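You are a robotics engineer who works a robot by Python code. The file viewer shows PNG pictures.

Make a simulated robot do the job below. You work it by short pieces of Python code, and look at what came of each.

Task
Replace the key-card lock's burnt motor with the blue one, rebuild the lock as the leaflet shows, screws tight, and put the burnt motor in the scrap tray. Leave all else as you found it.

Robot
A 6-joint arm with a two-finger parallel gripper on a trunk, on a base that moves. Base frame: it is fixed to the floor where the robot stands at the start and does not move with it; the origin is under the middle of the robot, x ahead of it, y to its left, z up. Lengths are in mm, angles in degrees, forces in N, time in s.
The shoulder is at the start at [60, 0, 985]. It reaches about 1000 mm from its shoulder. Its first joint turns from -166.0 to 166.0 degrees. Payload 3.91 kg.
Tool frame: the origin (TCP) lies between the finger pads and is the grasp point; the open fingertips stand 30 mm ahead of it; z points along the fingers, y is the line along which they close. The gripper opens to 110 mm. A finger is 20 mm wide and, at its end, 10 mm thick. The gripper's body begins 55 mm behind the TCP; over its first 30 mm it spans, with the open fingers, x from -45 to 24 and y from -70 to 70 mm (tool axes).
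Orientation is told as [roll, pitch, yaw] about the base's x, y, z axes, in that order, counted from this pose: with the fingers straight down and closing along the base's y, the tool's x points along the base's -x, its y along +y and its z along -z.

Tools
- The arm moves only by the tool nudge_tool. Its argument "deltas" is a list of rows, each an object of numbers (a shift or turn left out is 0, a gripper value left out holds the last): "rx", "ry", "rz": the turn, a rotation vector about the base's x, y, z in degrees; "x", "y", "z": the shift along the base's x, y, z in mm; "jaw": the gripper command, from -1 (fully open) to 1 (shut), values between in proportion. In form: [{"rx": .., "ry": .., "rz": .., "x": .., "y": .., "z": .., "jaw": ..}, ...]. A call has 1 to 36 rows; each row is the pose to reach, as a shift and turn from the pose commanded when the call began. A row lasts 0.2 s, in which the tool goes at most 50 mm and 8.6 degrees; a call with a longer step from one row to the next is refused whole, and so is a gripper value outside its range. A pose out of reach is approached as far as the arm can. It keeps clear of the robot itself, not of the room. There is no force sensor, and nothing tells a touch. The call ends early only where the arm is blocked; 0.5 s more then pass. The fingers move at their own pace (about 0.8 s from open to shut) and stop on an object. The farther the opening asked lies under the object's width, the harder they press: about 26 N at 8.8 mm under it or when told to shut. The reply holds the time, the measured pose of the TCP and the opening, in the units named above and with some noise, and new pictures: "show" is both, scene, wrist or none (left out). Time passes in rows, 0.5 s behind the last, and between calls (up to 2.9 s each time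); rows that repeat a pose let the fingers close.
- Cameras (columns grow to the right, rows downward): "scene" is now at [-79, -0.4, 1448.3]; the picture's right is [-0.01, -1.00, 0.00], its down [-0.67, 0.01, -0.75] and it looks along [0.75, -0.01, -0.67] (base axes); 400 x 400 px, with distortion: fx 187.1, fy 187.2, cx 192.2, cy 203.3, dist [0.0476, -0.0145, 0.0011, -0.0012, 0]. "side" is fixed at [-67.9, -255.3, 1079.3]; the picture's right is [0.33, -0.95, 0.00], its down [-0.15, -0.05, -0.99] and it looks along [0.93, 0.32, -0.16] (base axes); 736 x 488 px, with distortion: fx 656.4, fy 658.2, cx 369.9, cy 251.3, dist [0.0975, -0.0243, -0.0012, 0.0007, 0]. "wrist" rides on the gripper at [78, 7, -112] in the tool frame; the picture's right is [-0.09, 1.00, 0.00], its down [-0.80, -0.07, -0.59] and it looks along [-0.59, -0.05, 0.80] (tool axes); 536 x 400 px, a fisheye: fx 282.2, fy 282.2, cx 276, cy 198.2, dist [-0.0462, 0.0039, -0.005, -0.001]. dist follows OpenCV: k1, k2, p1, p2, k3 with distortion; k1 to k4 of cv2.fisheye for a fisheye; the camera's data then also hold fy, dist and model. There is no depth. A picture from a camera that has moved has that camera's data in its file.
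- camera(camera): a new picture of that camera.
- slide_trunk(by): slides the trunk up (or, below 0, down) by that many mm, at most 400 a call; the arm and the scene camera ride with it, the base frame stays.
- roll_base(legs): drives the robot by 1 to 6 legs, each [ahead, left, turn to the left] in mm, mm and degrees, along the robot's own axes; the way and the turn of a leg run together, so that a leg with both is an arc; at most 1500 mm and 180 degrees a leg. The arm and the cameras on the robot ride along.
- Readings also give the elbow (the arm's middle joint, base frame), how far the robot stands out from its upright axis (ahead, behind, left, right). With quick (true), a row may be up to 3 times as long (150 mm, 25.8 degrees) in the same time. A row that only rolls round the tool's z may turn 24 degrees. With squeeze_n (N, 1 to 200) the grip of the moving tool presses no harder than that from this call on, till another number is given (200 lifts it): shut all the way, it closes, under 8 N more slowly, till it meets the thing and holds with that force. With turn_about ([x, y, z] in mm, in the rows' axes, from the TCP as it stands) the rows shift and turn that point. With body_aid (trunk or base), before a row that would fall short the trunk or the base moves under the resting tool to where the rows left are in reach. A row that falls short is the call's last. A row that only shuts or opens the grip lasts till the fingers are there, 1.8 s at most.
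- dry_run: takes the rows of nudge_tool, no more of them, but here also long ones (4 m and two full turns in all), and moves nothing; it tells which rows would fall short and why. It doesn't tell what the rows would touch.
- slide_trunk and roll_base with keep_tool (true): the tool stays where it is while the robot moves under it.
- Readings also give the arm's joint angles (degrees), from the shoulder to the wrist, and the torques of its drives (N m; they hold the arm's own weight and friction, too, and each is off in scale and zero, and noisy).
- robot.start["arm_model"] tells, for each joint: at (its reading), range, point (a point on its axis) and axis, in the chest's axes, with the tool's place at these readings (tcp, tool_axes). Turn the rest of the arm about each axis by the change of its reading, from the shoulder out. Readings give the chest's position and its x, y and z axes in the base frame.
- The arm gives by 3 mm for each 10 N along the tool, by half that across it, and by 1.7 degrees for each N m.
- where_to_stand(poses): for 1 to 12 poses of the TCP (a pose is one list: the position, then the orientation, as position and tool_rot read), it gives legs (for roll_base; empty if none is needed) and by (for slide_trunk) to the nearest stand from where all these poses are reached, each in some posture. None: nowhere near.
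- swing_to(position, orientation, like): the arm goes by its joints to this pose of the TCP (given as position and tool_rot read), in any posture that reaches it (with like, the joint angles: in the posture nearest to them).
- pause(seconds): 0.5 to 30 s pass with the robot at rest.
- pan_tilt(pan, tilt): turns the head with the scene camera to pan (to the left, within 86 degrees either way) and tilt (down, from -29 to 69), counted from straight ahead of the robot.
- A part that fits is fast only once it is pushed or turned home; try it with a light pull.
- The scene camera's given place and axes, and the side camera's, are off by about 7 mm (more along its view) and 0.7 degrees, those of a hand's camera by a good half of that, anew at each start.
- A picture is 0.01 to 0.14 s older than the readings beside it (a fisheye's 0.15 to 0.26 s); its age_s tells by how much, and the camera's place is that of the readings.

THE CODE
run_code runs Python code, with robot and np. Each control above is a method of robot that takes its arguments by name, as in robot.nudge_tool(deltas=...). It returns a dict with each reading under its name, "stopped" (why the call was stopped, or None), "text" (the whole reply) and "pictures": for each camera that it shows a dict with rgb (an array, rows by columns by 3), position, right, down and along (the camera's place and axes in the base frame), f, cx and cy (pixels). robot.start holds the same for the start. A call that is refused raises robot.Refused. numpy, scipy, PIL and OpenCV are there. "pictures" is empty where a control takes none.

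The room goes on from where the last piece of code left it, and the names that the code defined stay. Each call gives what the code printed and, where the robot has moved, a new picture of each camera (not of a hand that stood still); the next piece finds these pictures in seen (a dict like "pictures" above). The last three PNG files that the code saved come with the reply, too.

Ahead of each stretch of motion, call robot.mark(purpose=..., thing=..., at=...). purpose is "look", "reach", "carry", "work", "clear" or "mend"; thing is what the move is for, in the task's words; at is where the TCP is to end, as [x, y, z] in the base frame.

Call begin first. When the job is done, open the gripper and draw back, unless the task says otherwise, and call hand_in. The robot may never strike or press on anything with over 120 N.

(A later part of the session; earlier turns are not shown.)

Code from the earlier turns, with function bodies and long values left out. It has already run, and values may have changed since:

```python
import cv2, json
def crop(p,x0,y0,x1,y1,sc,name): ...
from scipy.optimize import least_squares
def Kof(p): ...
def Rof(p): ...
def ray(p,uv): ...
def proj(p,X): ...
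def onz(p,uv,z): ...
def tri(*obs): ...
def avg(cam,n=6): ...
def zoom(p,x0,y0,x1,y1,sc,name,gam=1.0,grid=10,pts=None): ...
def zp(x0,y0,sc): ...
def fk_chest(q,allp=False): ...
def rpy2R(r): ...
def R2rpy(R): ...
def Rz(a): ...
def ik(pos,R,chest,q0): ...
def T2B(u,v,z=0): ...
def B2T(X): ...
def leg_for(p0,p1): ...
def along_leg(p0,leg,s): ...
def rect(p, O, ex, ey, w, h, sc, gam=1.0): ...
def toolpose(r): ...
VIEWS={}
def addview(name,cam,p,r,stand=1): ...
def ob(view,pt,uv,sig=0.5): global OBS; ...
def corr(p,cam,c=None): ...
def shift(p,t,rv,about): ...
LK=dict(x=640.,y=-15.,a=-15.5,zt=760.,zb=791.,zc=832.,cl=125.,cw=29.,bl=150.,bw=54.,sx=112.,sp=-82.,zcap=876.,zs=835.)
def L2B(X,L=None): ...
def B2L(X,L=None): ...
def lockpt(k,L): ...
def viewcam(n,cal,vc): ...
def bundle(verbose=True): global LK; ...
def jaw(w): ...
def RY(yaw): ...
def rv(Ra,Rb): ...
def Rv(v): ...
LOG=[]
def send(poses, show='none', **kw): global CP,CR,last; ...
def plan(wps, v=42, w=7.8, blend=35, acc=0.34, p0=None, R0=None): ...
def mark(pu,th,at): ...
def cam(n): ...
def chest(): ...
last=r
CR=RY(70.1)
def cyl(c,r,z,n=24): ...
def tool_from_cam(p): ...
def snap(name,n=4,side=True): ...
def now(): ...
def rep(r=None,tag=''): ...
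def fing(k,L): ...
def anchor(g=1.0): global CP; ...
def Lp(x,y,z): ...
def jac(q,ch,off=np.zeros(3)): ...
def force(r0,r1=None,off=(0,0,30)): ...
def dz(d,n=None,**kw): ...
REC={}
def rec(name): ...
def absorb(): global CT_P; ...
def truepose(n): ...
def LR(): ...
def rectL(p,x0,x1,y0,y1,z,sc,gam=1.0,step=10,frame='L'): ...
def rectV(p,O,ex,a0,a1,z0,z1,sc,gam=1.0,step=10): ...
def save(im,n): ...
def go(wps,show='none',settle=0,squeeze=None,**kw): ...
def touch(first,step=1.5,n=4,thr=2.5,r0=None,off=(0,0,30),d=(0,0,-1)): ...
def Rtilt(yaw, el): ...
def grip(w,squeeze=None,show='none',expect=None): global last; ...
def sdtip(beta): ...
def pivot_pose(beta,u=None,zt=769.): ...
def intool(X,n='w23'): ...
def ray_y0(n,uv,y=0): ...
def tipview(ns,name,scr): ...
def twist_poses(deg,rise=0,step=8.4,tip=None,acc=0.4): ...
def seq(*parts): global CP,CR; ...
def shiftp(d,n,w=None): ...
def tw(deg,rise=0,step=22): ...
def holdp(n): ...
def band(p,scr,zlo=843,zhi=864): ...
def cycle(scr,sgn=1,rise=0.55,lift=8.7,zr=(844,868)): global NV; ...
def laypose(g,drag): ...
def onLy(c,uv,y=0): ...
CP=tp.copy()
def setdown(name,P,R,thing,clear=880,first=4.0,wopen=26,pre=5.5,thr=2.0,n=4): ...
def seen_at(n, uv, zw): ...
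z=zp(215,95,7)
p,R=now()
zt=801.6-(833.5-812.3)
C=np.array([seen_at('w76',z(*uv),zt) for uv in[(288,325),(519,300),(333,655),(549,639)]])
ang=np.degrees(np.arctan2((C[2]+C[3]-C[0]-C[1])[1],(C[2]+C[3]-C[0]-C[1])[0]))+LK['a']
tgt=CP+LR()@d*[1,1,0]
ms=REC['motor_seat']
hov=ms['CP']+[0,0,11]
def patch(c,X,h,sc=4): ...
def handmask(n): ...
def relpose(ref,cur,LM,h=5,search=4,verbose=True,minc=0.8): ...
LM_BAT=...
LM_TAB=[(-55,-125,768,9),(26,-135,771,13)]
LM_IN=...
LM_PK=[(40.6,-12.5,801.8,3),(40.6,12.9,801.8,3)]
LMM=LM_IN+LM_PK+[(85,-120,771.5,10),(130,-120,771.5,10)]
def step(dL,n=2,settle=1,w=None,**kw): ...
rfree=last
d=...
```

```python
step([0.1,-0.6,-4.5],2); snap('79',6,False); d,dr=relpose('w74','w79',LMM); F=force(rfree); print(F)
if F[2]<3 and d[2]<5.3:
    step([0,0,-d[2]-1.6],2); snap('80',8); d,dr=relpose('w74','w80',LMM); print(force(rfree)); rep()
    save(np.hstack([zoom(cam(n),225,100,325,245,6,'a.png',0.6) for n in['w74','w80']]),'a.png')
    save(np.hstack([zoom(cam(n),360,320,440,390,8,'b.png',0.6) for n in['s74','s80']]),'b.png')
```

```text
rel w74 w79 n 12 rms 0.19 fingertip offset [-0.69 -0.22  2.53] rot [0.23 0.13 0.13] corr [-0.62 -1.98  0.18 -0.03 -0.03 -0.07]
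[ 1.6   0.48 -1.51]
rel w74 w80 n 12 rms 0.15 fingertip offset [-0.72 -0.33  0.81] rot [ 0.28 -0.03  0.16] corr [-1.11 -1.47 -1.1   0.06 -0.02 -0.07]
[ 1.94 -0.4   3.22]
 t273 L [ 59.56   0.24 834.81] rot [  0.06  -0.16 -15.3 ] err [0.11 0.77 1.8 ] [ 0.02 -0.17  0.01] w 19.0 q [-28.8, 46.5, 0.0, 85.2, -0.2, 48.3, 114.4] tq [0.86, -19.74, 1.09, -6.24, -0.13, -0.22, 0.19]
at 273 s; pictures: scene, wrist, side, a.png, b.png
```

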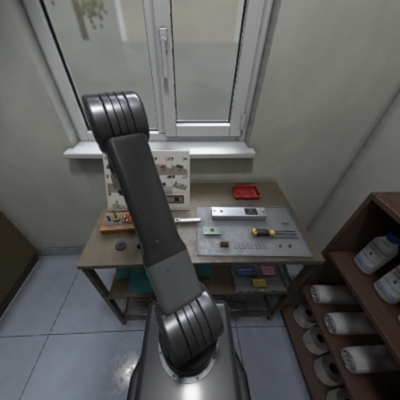

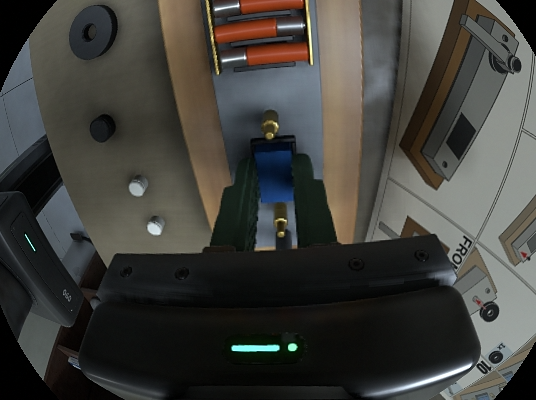

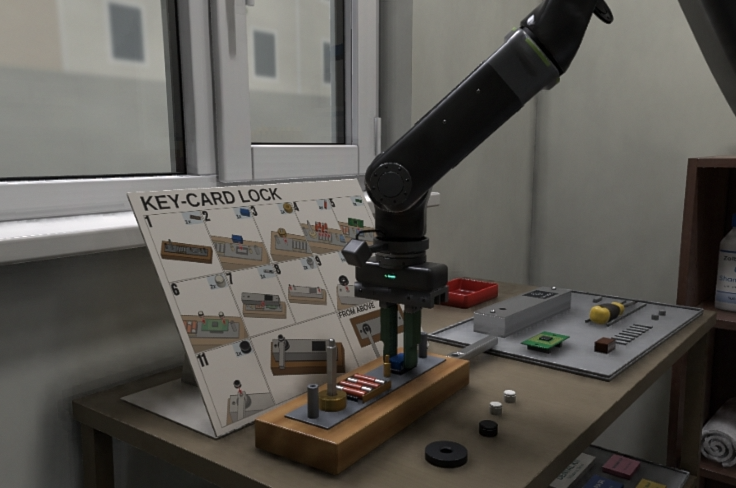

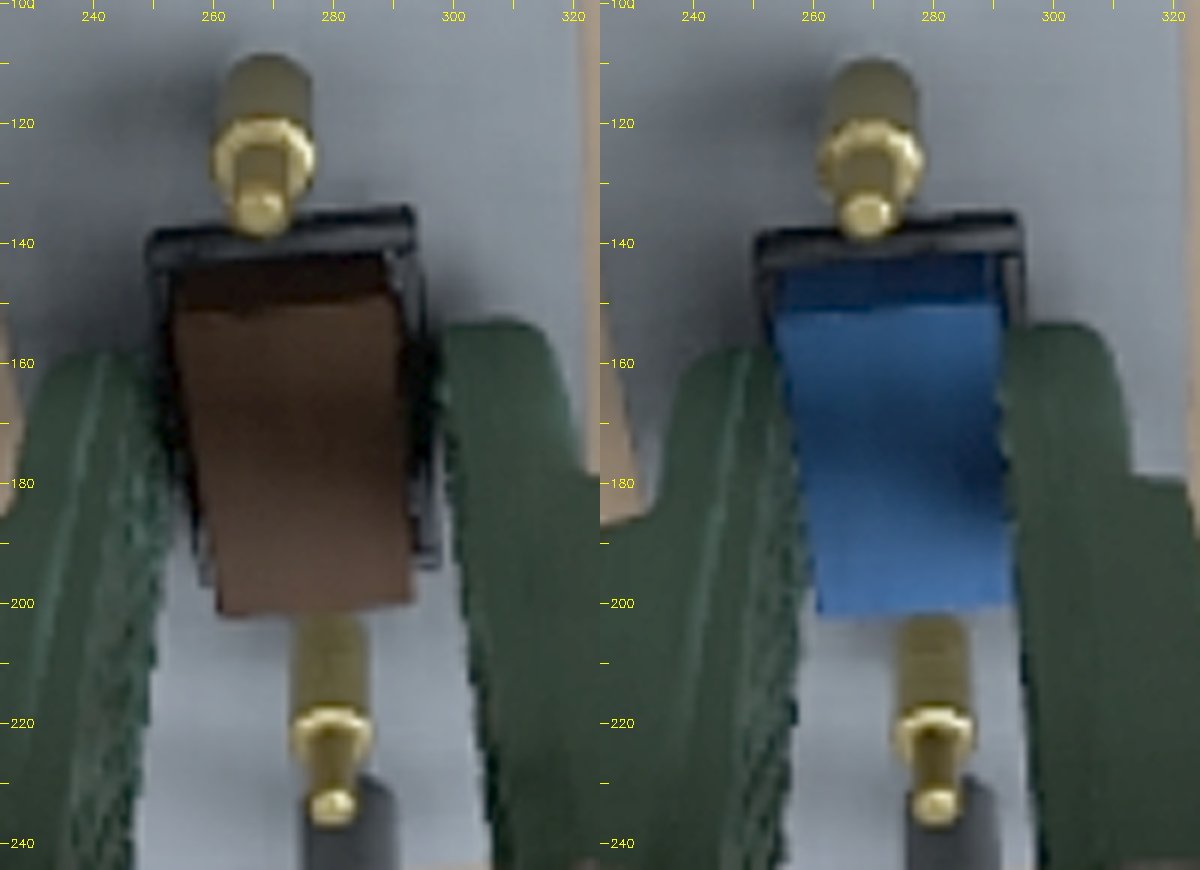

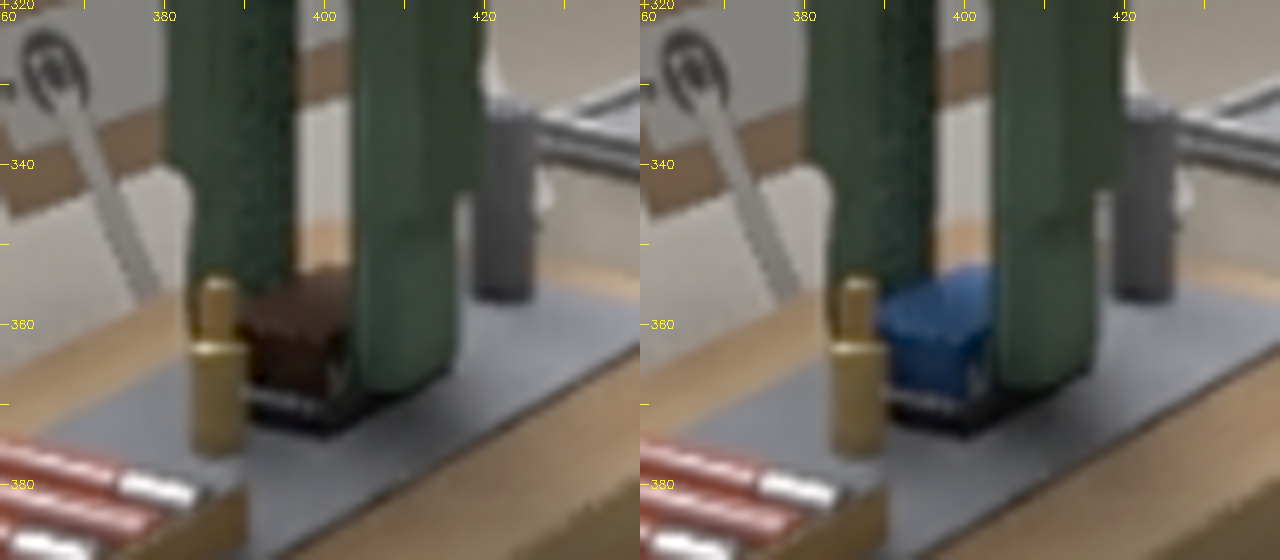

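```python
mark('work','blue motor',CP-[0,0,4])
step([0.4,0.1,-3.8],2,1); snap('81',6); d,dr=relpose('w74','w81',LMM); print(force(rfree))
mark('clear','blue motor',CP+[0,0,50])
send(seq(shiftp([0,0,4.3],1))); grip(32)
bd=REC['board_down']; tgt=bd['CP']+[0,0,20]
mark('reach','circuit board',bd['CP'])
go([(np.r_[CP[:2],880],CR,32,22),(Lp(130,-20,895),CR,56),(np.r_[tgt[:2],860],bd['CR'],56),(tgt,bd['CR'],56,16)],blend=22,settle=2)
snap('82',8)
zoom(cam('w82'),205,80,345,245,6,'a.png',0.8)
sB=cam('s82'); A=zoom(sB,360,325,440,390,8,'b.png',0.6); B=zoom(cam('s71'),360,325,440,390,8,'b.png',0.6); save(np.hstack([B,A]),'b.png')
```

```text
rel w74 w81 n 12 rms 0.35 fingertip offset [-0.66 -0.4   0.65] rot [ 0.42 -0.06  0.17] corr [-0.32 -0.49 -1.87 -0.01 -0.01  0.  ]
[ 0.16 -0.17 12.73]
 t275 L [ 59.48  -1.63 832.17] rot [ -0.01  -0.05 -15.38] err [-0.87 -1.01 -1.34] [-0.02 -0.05 -0.07] w 31.9 q [-28.7, 46.6, 0.0, 85.3, -0.1, 48.0, 114.3] tq [1.65, -22.01, 1.36, -5.82, -0.64, -0.16, 0.19]
 t279 L [349.89 -89.71 817.57] rot [  0.03   0.09 -20.9 ] err [-0.23 -0.78 -0.43] [ 0.06  0.08 -0.1 ] w 56.0 q [5.6, 41.3, 0.0, 101.5, 0.0, 37.2, 85.3] tq [1.83, -19.05, 1.15, -4.59, -0.67, -0.1, 0.27]
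at 279 s; pictures: scene, wrist, side, a.png, b.png
```

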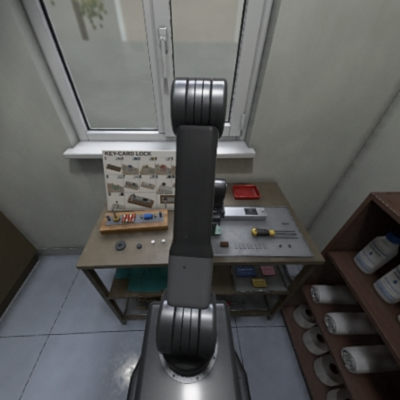

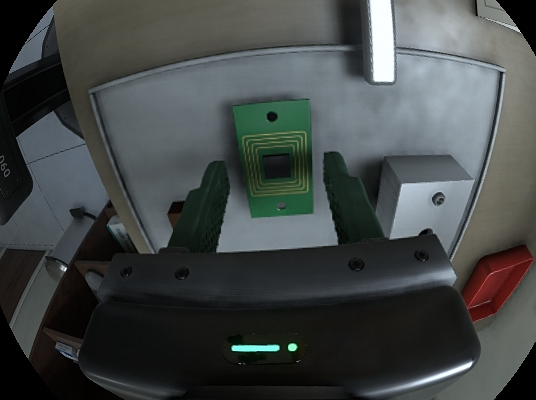

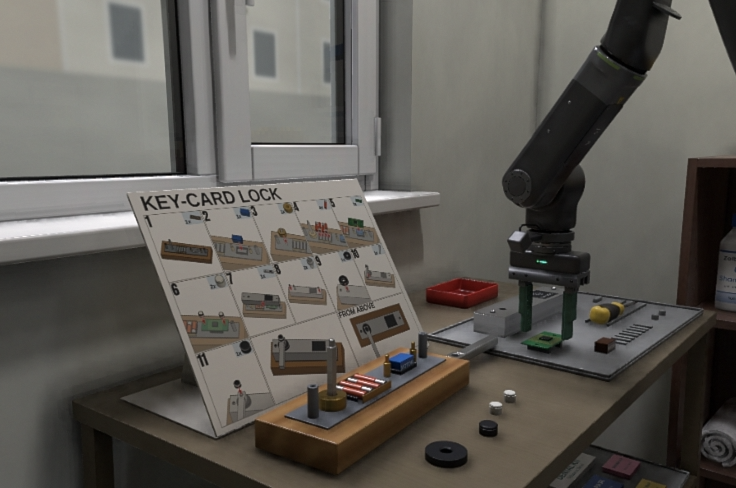

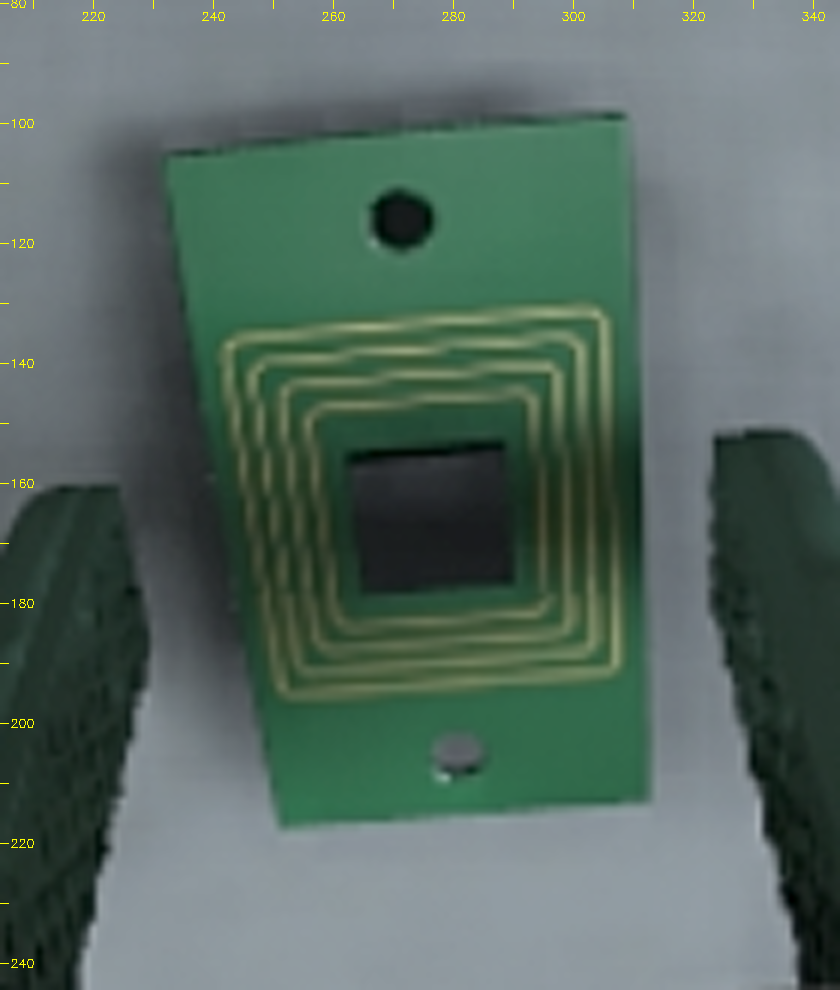

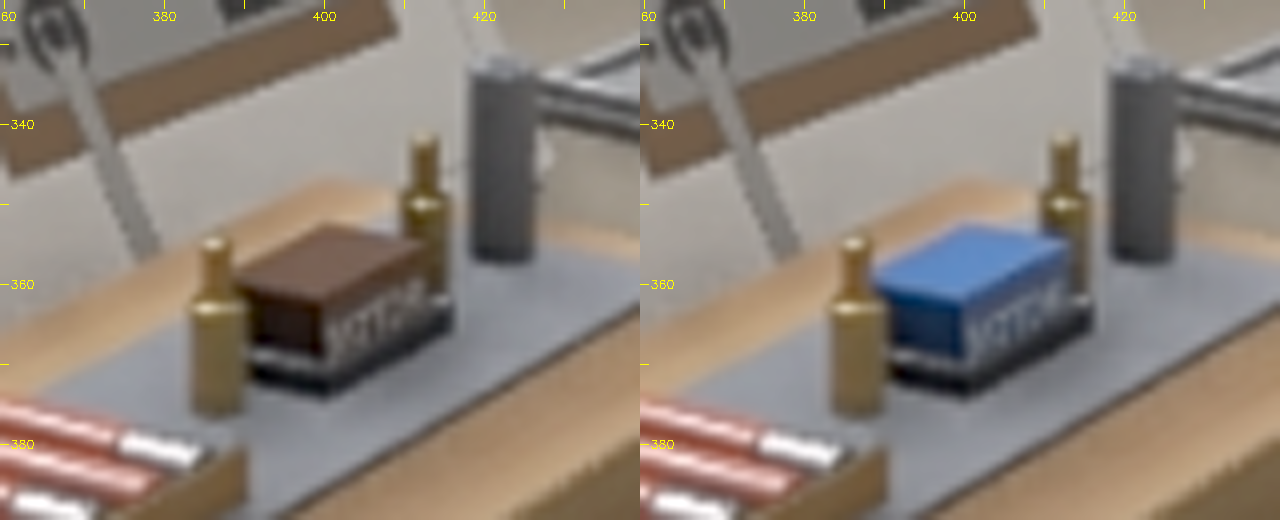

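```python
z=zp(205,80,6); p,R=now(); zt=p[2]-(CP[2]-799.8)-22.3
C=np.array([seen_at('w82',z(*uv),zt) for uv in[(164,158),(627,116),(281,828),(652,801)]]); d=C.mean(0); print(zt,C,d)
z68=zp(215,90,5); p68=truepose('w68')[0]
C0=np.array([seen_at('w68',z68(*uv),p68[2]-22.3) for uv in[(50,130),(479,86),(166,716),(498,693)]]); d0=C0.mean(0); print(d0)
tgt=CP+LR()@(d-d0)*[1,1,0]; tgt[2]=800.0
mark('reach','circuit board',tgt)
go([(tgt,CR,52,9)])
grip(0,18,expect=43.4)
bs=REC['board_seat']; hov=bs['CP']+[0,0,14]
mark('carry','circuit board',bs['CP'])
go([(CP+[0,0,12],CR,None,12),(np.r_[CP[:2],880],CR,None,30),(np.r_[hov[:2],895],bs['CR']),(hov,bs['CR'],None,12)],blend=22,settle=2)
snap('83',8)
LMB=LM_BAT+LM_TAB+[(131,-29.3,795.5),(131,29.3,795.5),(149,-54,792.3),(149,54,792.3),(85,-120,771.5,10),(130,-120,771.5,10),(118,0,830.4,6)]
relpose('w68','w83',LMB); relpose('w68','w69',LMB)
save(np.hstack([zoom(cam(n),215,90,335,245,5,'a.png',0.8) for n in['w68','w83']]),'a.png')
save(np.hstack([zoom(cam(n),360,310,440,385,8,'b.png',0.7) for n in['s68','s83']]),'b.png')
```

```text
777.0691816776637 [[-40.52 -17.04   0.  ]
 [-36.31  26.57   0.  ]
 [ 41.46 -25.04   0.  ]
 [ 45.6   18.88   0.  ]] [2.56 0.84 0.  ]
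[ 1.   -0.01  0.  ]
 t281 L [350.64 -89.   799.31] rot [ -0.19   0.01 -20.87] err [-1.04 -0.69 -0.69] [-0.17  0.08 -0.07] w 52.3 q [5.9, 43.8, 0.0, 101.4, 0.0, 34.9, 85.1] tq [1.65, -19.59, 1.1, -4.36, -0.52, -0.04, 0.18]
 t282 L [351.08 -88.79 799.57] rot [ -0.15   0.04 -20.88] err [-0.56 -0.61 -0.43] [-0.13  0.09 -0.08] w 43.4 q [6.0, 43.7, 0.0, 101.4, 0.0, 35.0, 84.9] tq [2.19, -17.98, 1.26, -3.6, -0.51, -0.01, 0.16]
 t287 L [ 58.29   0.92 852.94] rot [ -0.3   -0.   -15.23] err [-1.43  0.06 -0.06] [-0.29  0.08  0.08] w 43.4 q [-28.7, 44.7, 0.0, 84.4, 0.1, 51.2, 114.0] tq [2.71, -21.72, 0.88, -6.83, -0.71, -0.18, 0.15]
rel w68 w83 n 8 rms 0.19 fingertip offset [-0.58 -0.14 14.12] rot [-0.13 -0.03  0.18] corr [ 0.73  0.23 -0.55 -0.04 -0.2   0.01]
rel w68 w69 n 8 rms 0.09 fingertip offset [-0.04 -0.04  3.68] rot [ 0.15 -0.02  0.01] corr [ 0.57  0.38 -2.4   0.01 -0.1  -0.05]
at 287 s; pictures: scene, wrist, side, a.png, b.png
```

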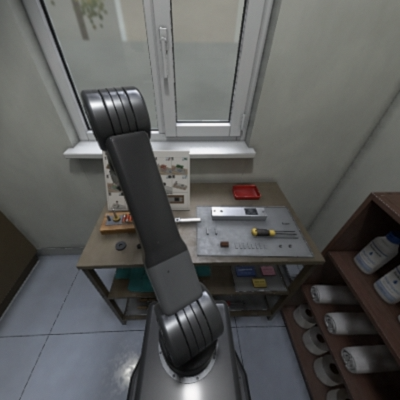

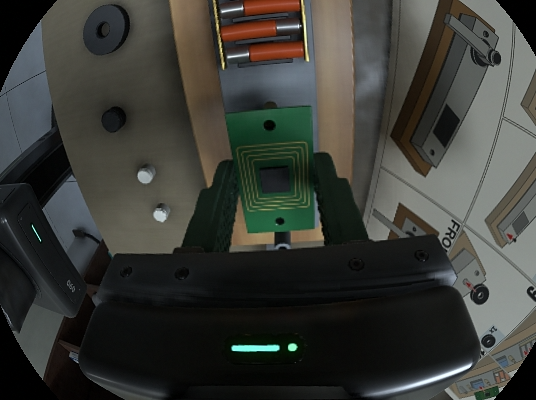

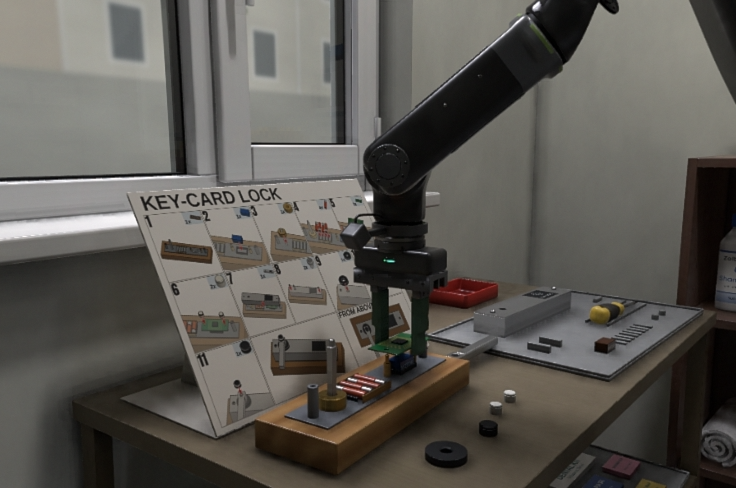

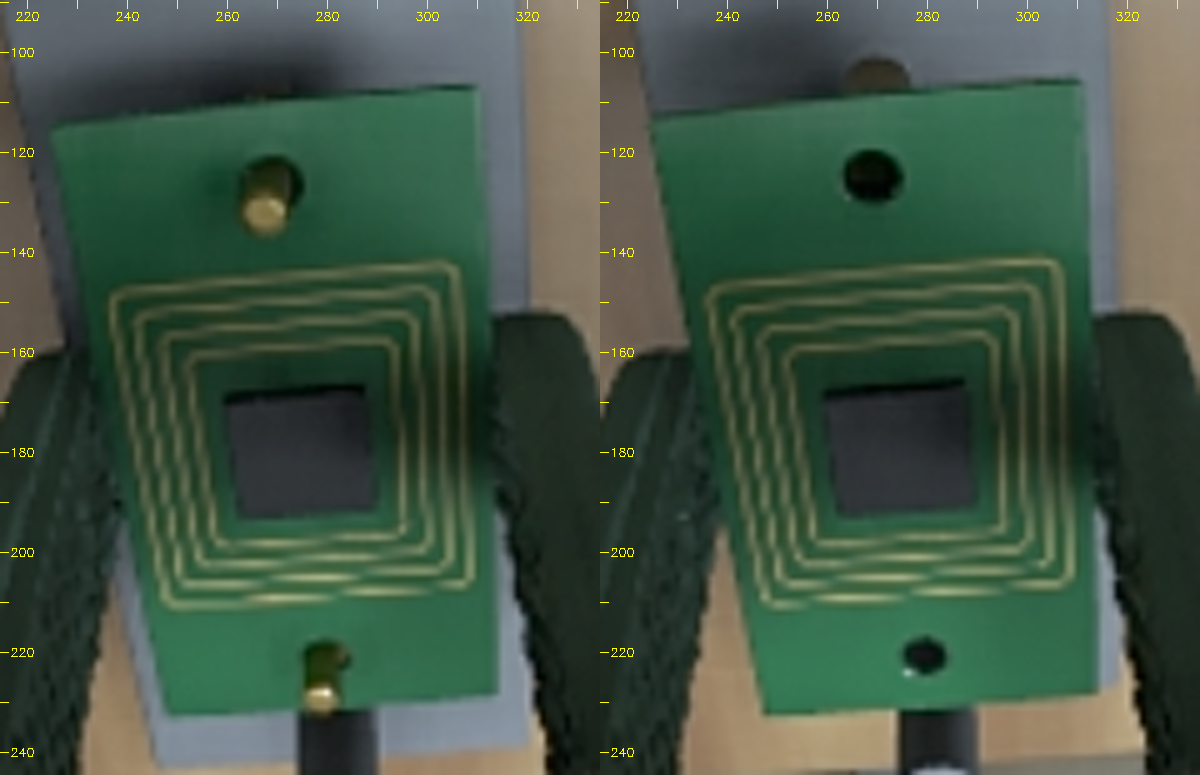

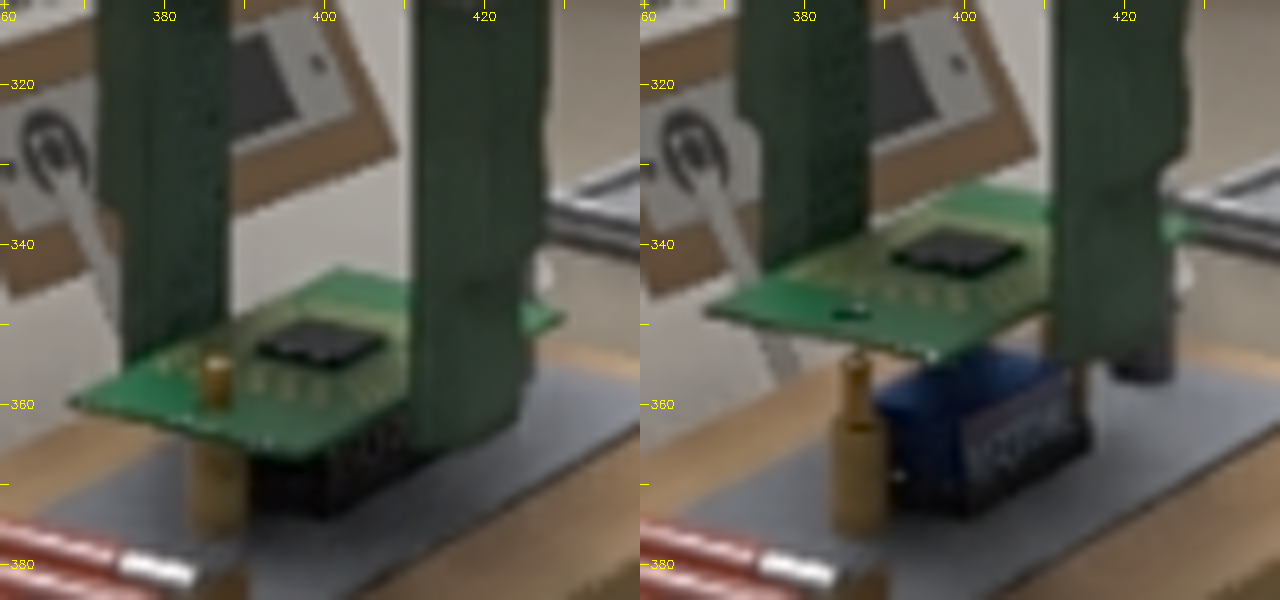

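```python
rfree=last; want=np.array([0.55,-0.4])
step([1.1,-0.3,-3.0]); snap('84',6,False); d,dr=relpose('w68','w84',LMB); e=d[:2]-want; print(e)
if np.hypot(*e)<0.9:
    step([-e[0]*.7,-e[1]*.7,-4.5],2); snap('85',6); d,dr=relpose('w68','w85',LMB); F=force(rfree,off=(0,0,24)); print(F)
    save(np.hstack([zoom(cam(n),215,90,335,245,5,'a.png',0.8) for n in['w84','w85']]),'a.png')
else: zoom(cam('w84'),215,90,335,245,5,'a.png',0.8)
```

```text
rel w68 w84 n 8 rms 0.12 fingertip offset [ 1.08 -0.54 13.35] rot [-0.1  -0.02  0.12] corr [ 0.91  0.44 -0.08 -0.01 -0.08 -0.03]
[ 0.53 -0.14]
rel w68 w85 n 8 rms 0.09 fingertip offset [0.78 0.2  8.46] rot [-0.19  0.01  0.13] corr [ 0.26  1.78  0.38 -0.04 -0.09  0.  ]
[ 0.76  0.38 -0.58]
at 288 s; pictures: scene, wrist, side, a.png
```

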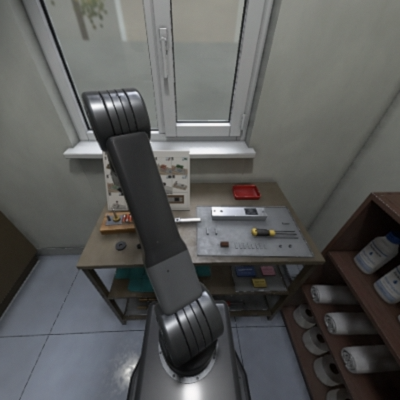

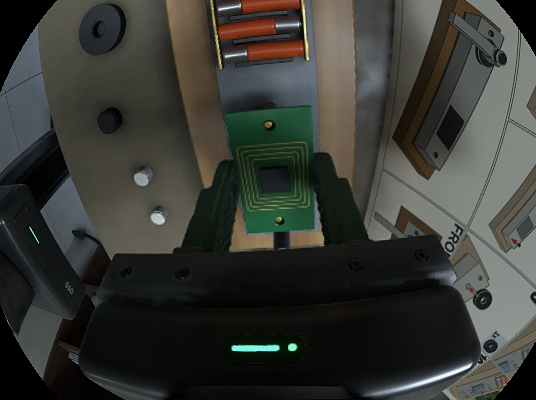

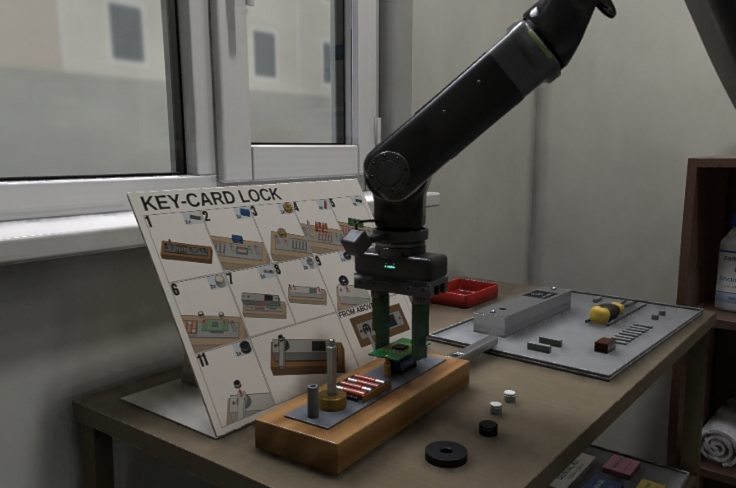

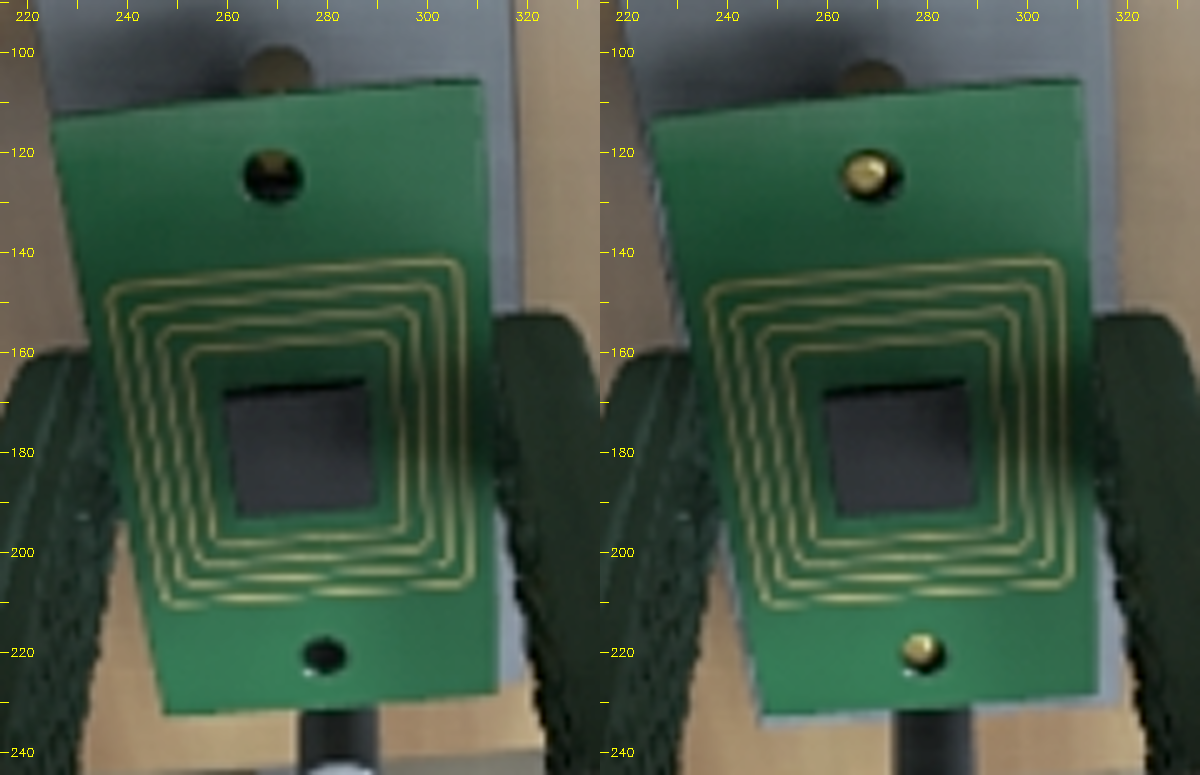

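```python
step([-0.1,-0.5,-8.8],3,1); snap('86',6); d,dr=relpose('w68','w86',LMB); F=force(rfree,off=(0,0,24)); print(F)
if F[2]<2 and d[2]>0:
    step([0,0,-1.5],1,1); snap('86',6); d,dr=relpose('w68','w86',LMB); F=force(rfree,off=(0,0,24)); print(F)
save(np.hstack([zoom(cam(n),215,90,335,245,5,'a.png',0.8) for n in['w68','w86']]),'a.png')
save(np.hstack([zoom(cam(n),360,310,440,385,8,'b.png',0.7) for n in['s68','s86']]),'b.png')
```

```text
rel w68 w86 n 8 rms 0.09 fingertip offset [ 1.16 -0.26 -0.92] rot [-0.07  0.04  0.18] corr [ 0.83  0.73 -1.02 -0.05 -0.02 -0.02]
[1.18 1.24 0.78]
at 289 s; pictures: scene, wrist, side, a.png, b.png
```

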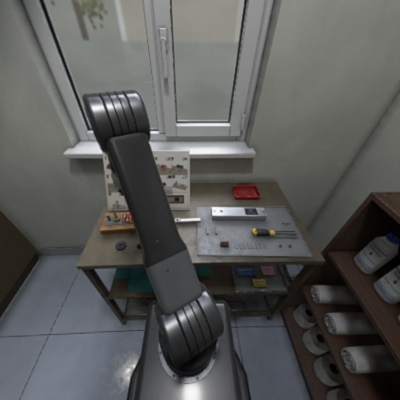

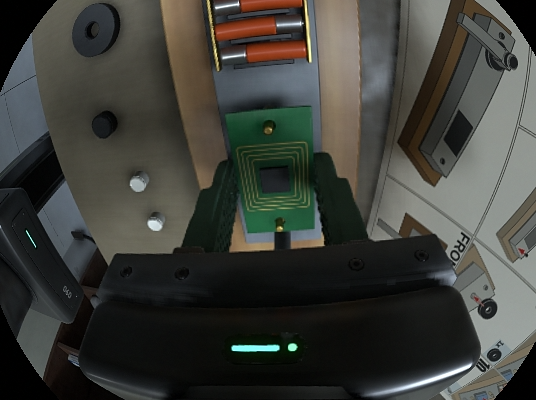

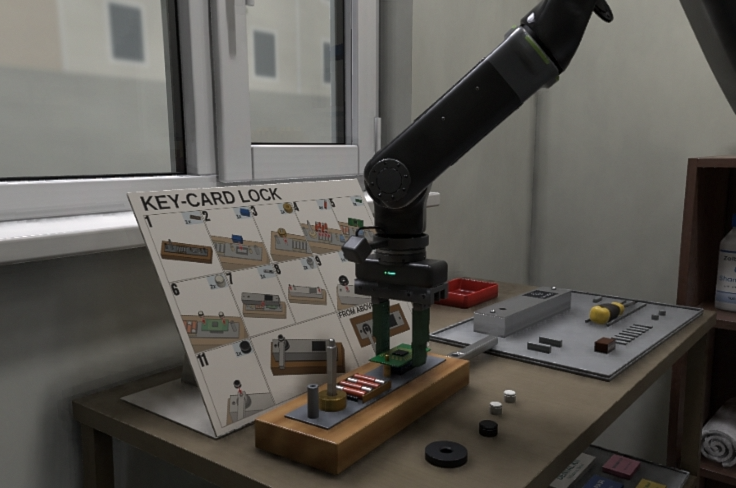

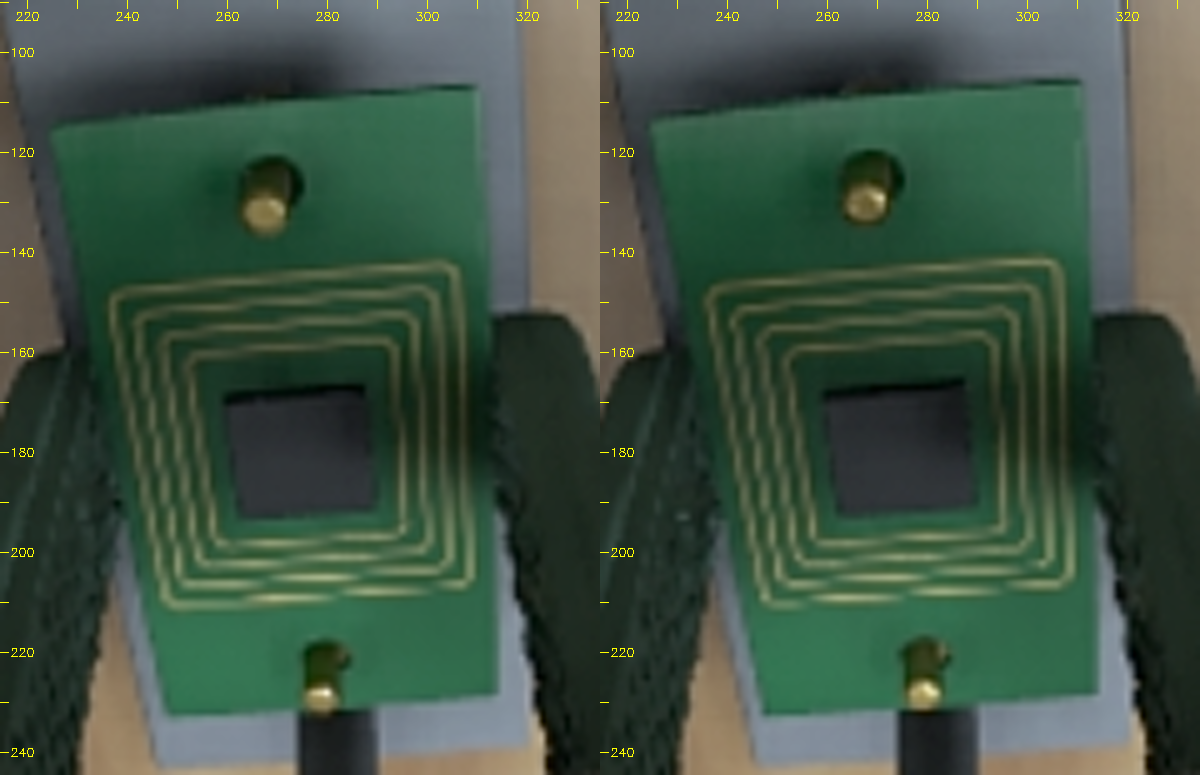

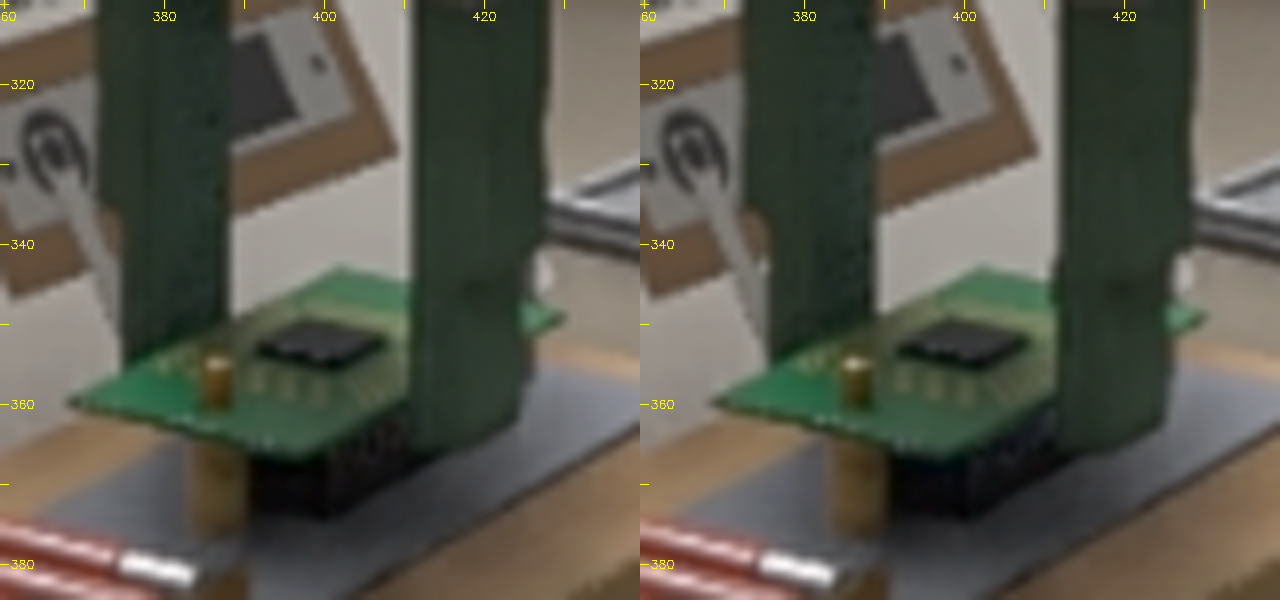

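```python
mark('clear','circuit board',CP+[0,0,40]); grip(54)
cd=REC['capB_down']; tgt=cd['CP']+[0,0,19]
mark('reach','board cap',cd['CP'])
go([(np.r_[CP[:2],880],CR,54,22),(np.r_[tgt[:2],868],cd['CR'],26),(tgt,cd['CR'],26,16)],blend=22,settle=2)
snap('87',6)
zoom(cam('w87'),235,125,315,205,10,'a.png',0.9)
```

```text
t290 L [ 60.7   -0.12 837.21] rot [  0.12  -0.09 -15.3 ] err [ 0.2  -0.73  0.51] [ 0.09 -0.12  0.01] w 54.5 q [-28.6, 46.1, 0.0, 85.3, -0.3, 48.4, 114.1] tq [1.19, -21.88, 1.0, -6.03, -0.75, -0.09, 0.24]
 t293 L [ 129.39 -119.95  807.39] rot [  0.06  -0.07 -15.15] err [-0.57  0.15 -1.11] [ 0.04 -0.08  0.16] w 26.1 q [-26.3, 39.4, 0.0, 109.5, -0.1, 31.1, 111.6] tq [1.65, -17.75, 0.97, -3.58, -0.46, -0.12, 0.24]
at 293 s; pictures: scene, wrist, side, a.png
```

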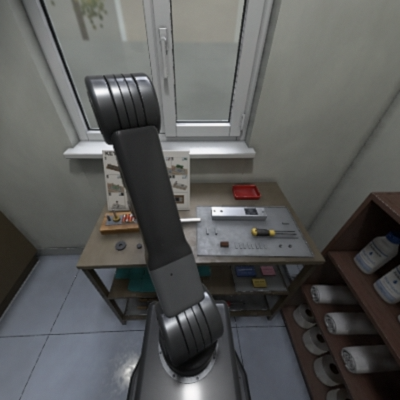

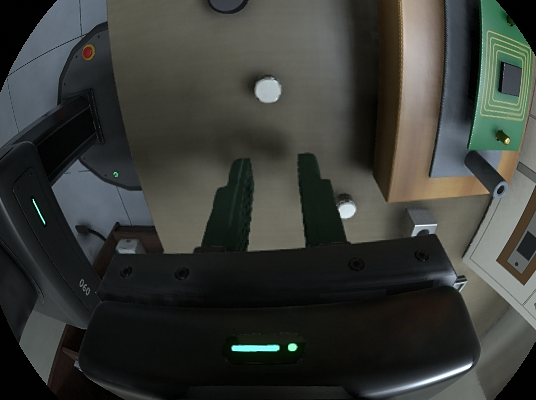

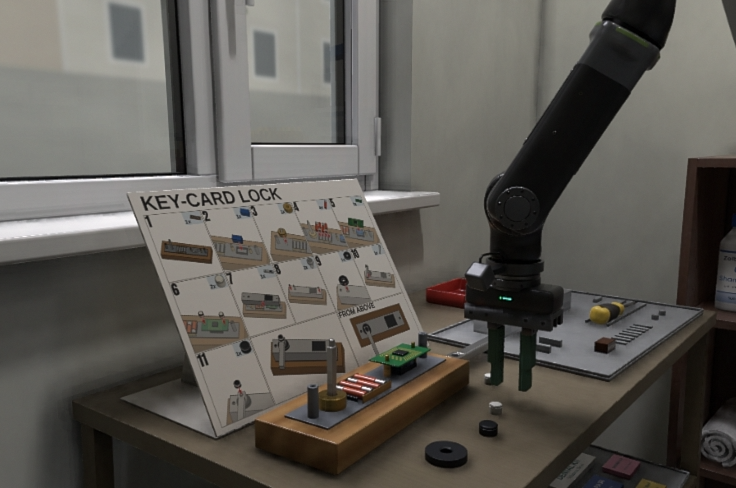

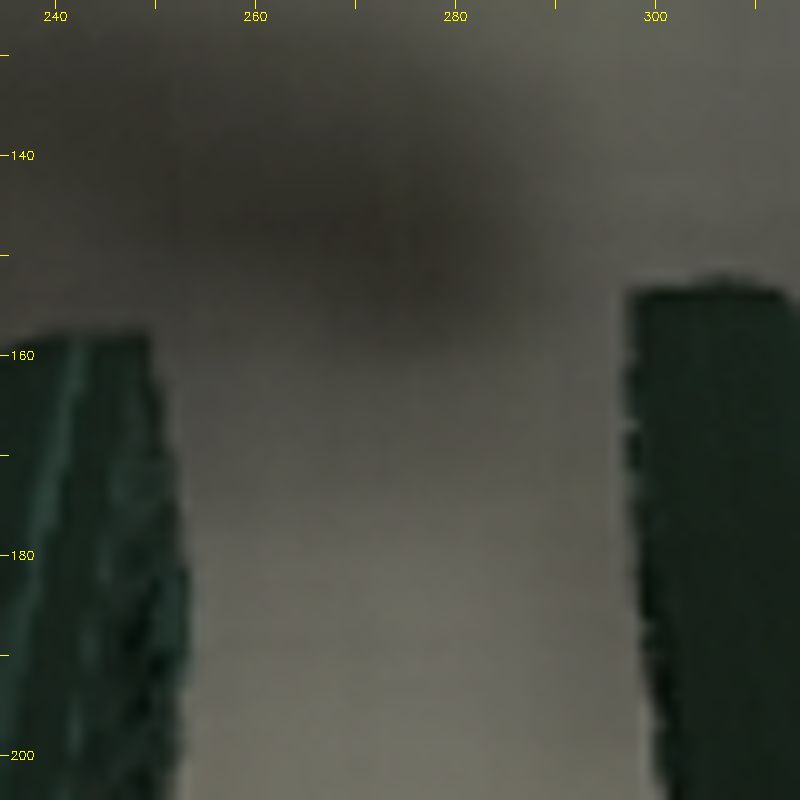

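```python
zoom(cam('w87'),315,175,450,250,9,'a.png',0.8)
save(np.vstack([zoom(cam(n),440,340,560,440,7,'b.png',0.7) for n in['s86','s87']]),'b.png')
X,e=tri((cam('w87'),(346.5,208.5)),(cam('s87'),(488,376))); print(B2L(X),e)
print(B2L(onz(cam('w87'),(267.5,89.5),771.5)), B2L(onz(cam('w86'),(156,222),771.5)))
P=plan([(np.r_[LOG[-3][0][:2],880],CR,54,22),(np.r_[tgt[:2],868],cd['CR'],26),(tgt,cd['CR'],26,16)],blend=22,p0=LOG[-2][0],R0=LOG[-2][1])
print(np.array([B2L(p) for p,_,_ in P]))
```

```text
[169.13 -73.27 769.57] [array([-0.2,  0.1]), array([-0.1,  0. ])]
[  82.21 -119.52  771.5 ] [ 125.45 -115.6   771.5 ]
[[  60.33    0.62  844.16]
 [  60.37    0.79  859.09]
 [  63.66   -4.65  877.06]
 [  82.23  -36.9   876.24]
 [ 103.05  -73.1   872.65]
 [ 123.33 -108.38  868.74]
 [ 129.98 -119.94  856.72]
 [ 129.98 -119.94  840.76]
 [ 129.98 -119.94  824.79]
 [ 129.98 -119.94  813.93]
 [ 129.98 -119.94  808.5 ]]
at 293 s; pictures: a.png, b.png
```

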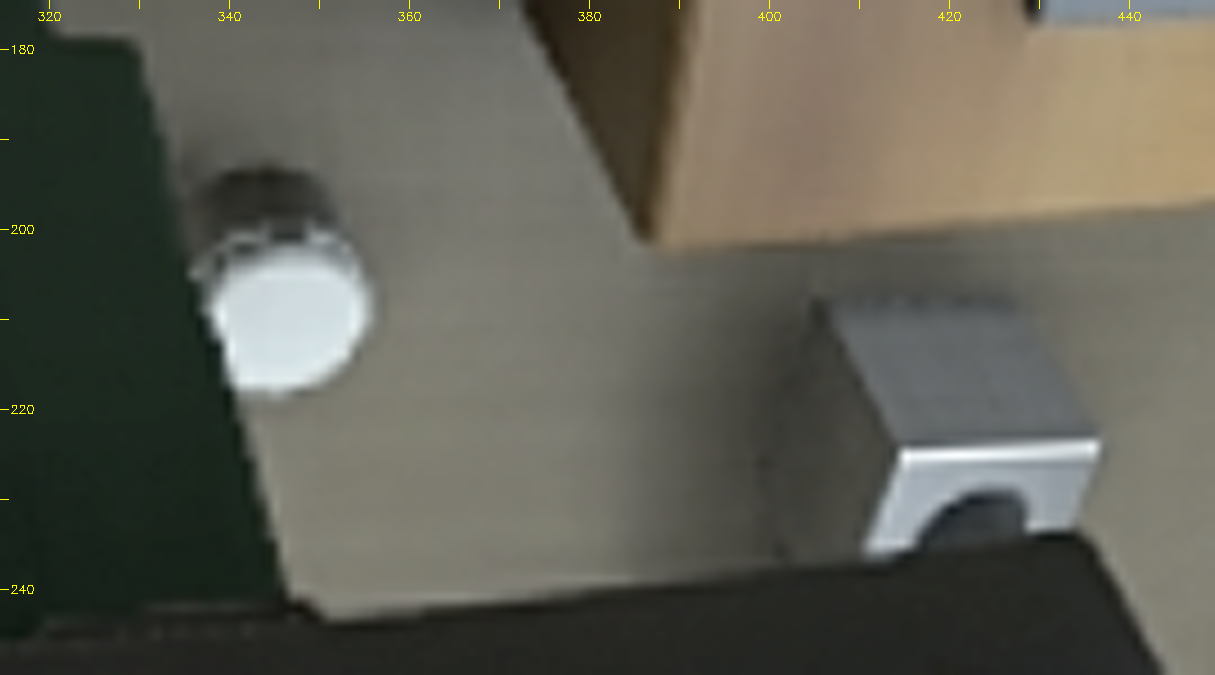

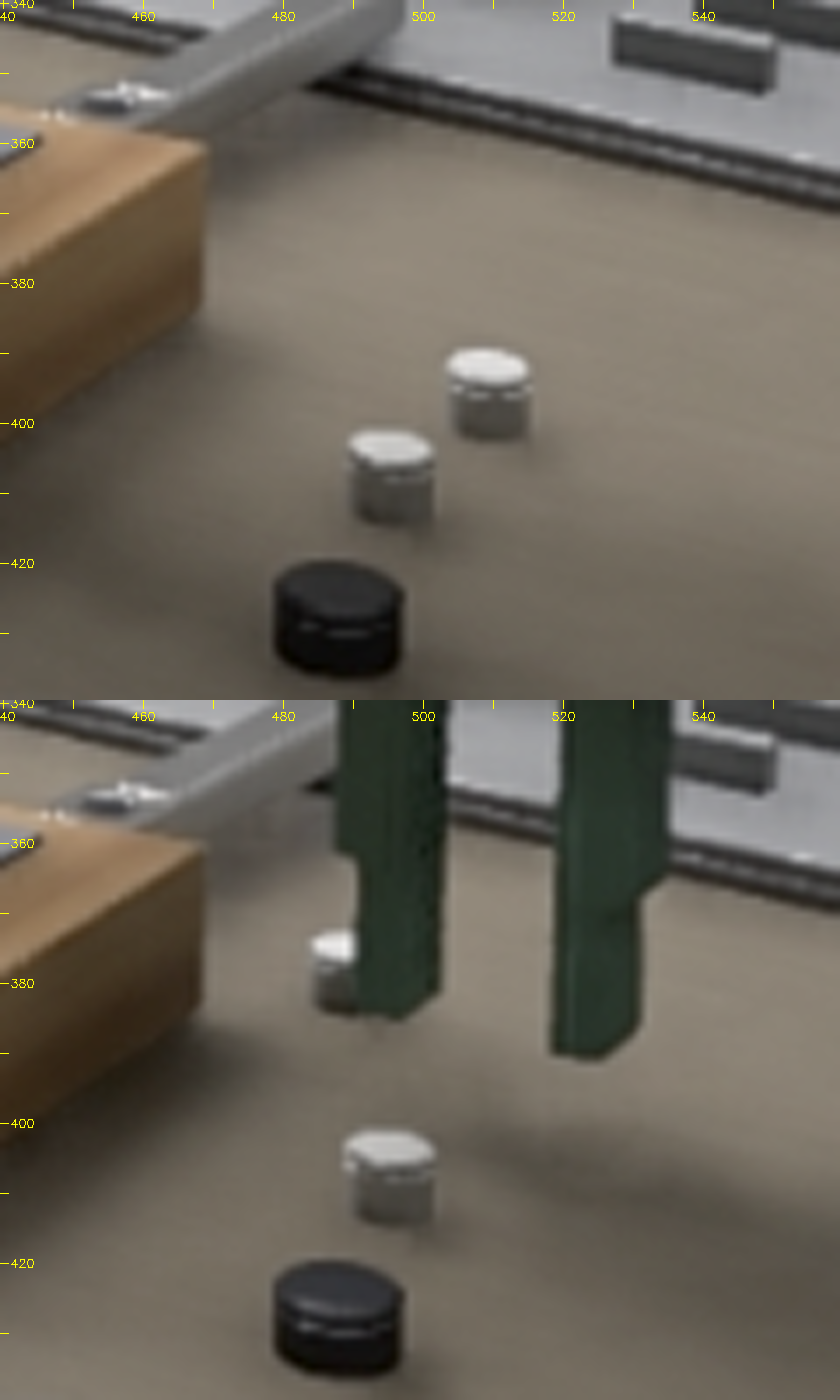

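```python
save(np.hstack([zoom(VIEWS[n]['p'],478,385,522,420,5,'b.png',0.7,grid=0) for n in['s67','s71','s73','s77','s82','s85','s86']]),'b.png')
tgt=Lp(169.3,-73.3,806)
mark('mend','board cap',Lp(169.3,-73.3,791))
go([((CP+tgt)/2+[0,0,8],CR,25,20),(tgt,CR,25,14)],blend=25,settle=2)
snap('88',6)
zoom(cam('w88'),235,125,315,205,10,'a.png',0.9)
```

```text
t294 L [169.77 -72.64 806.2 ] rot [ -0.04  -0.07 -15.19] err [0.62 0.51 0.2 ] [-0.06 -0.06  0.12] w 25.3 q [-18.9, 42.4, 0.0, 102.6, -0.1, 35.0, 104.2] tq [1.61, -19.54, 0.91, -4.42, -0.63, -0.16, 0.21]
at 294 s; pictures: scene, wrist, side, b.png, a.png
```

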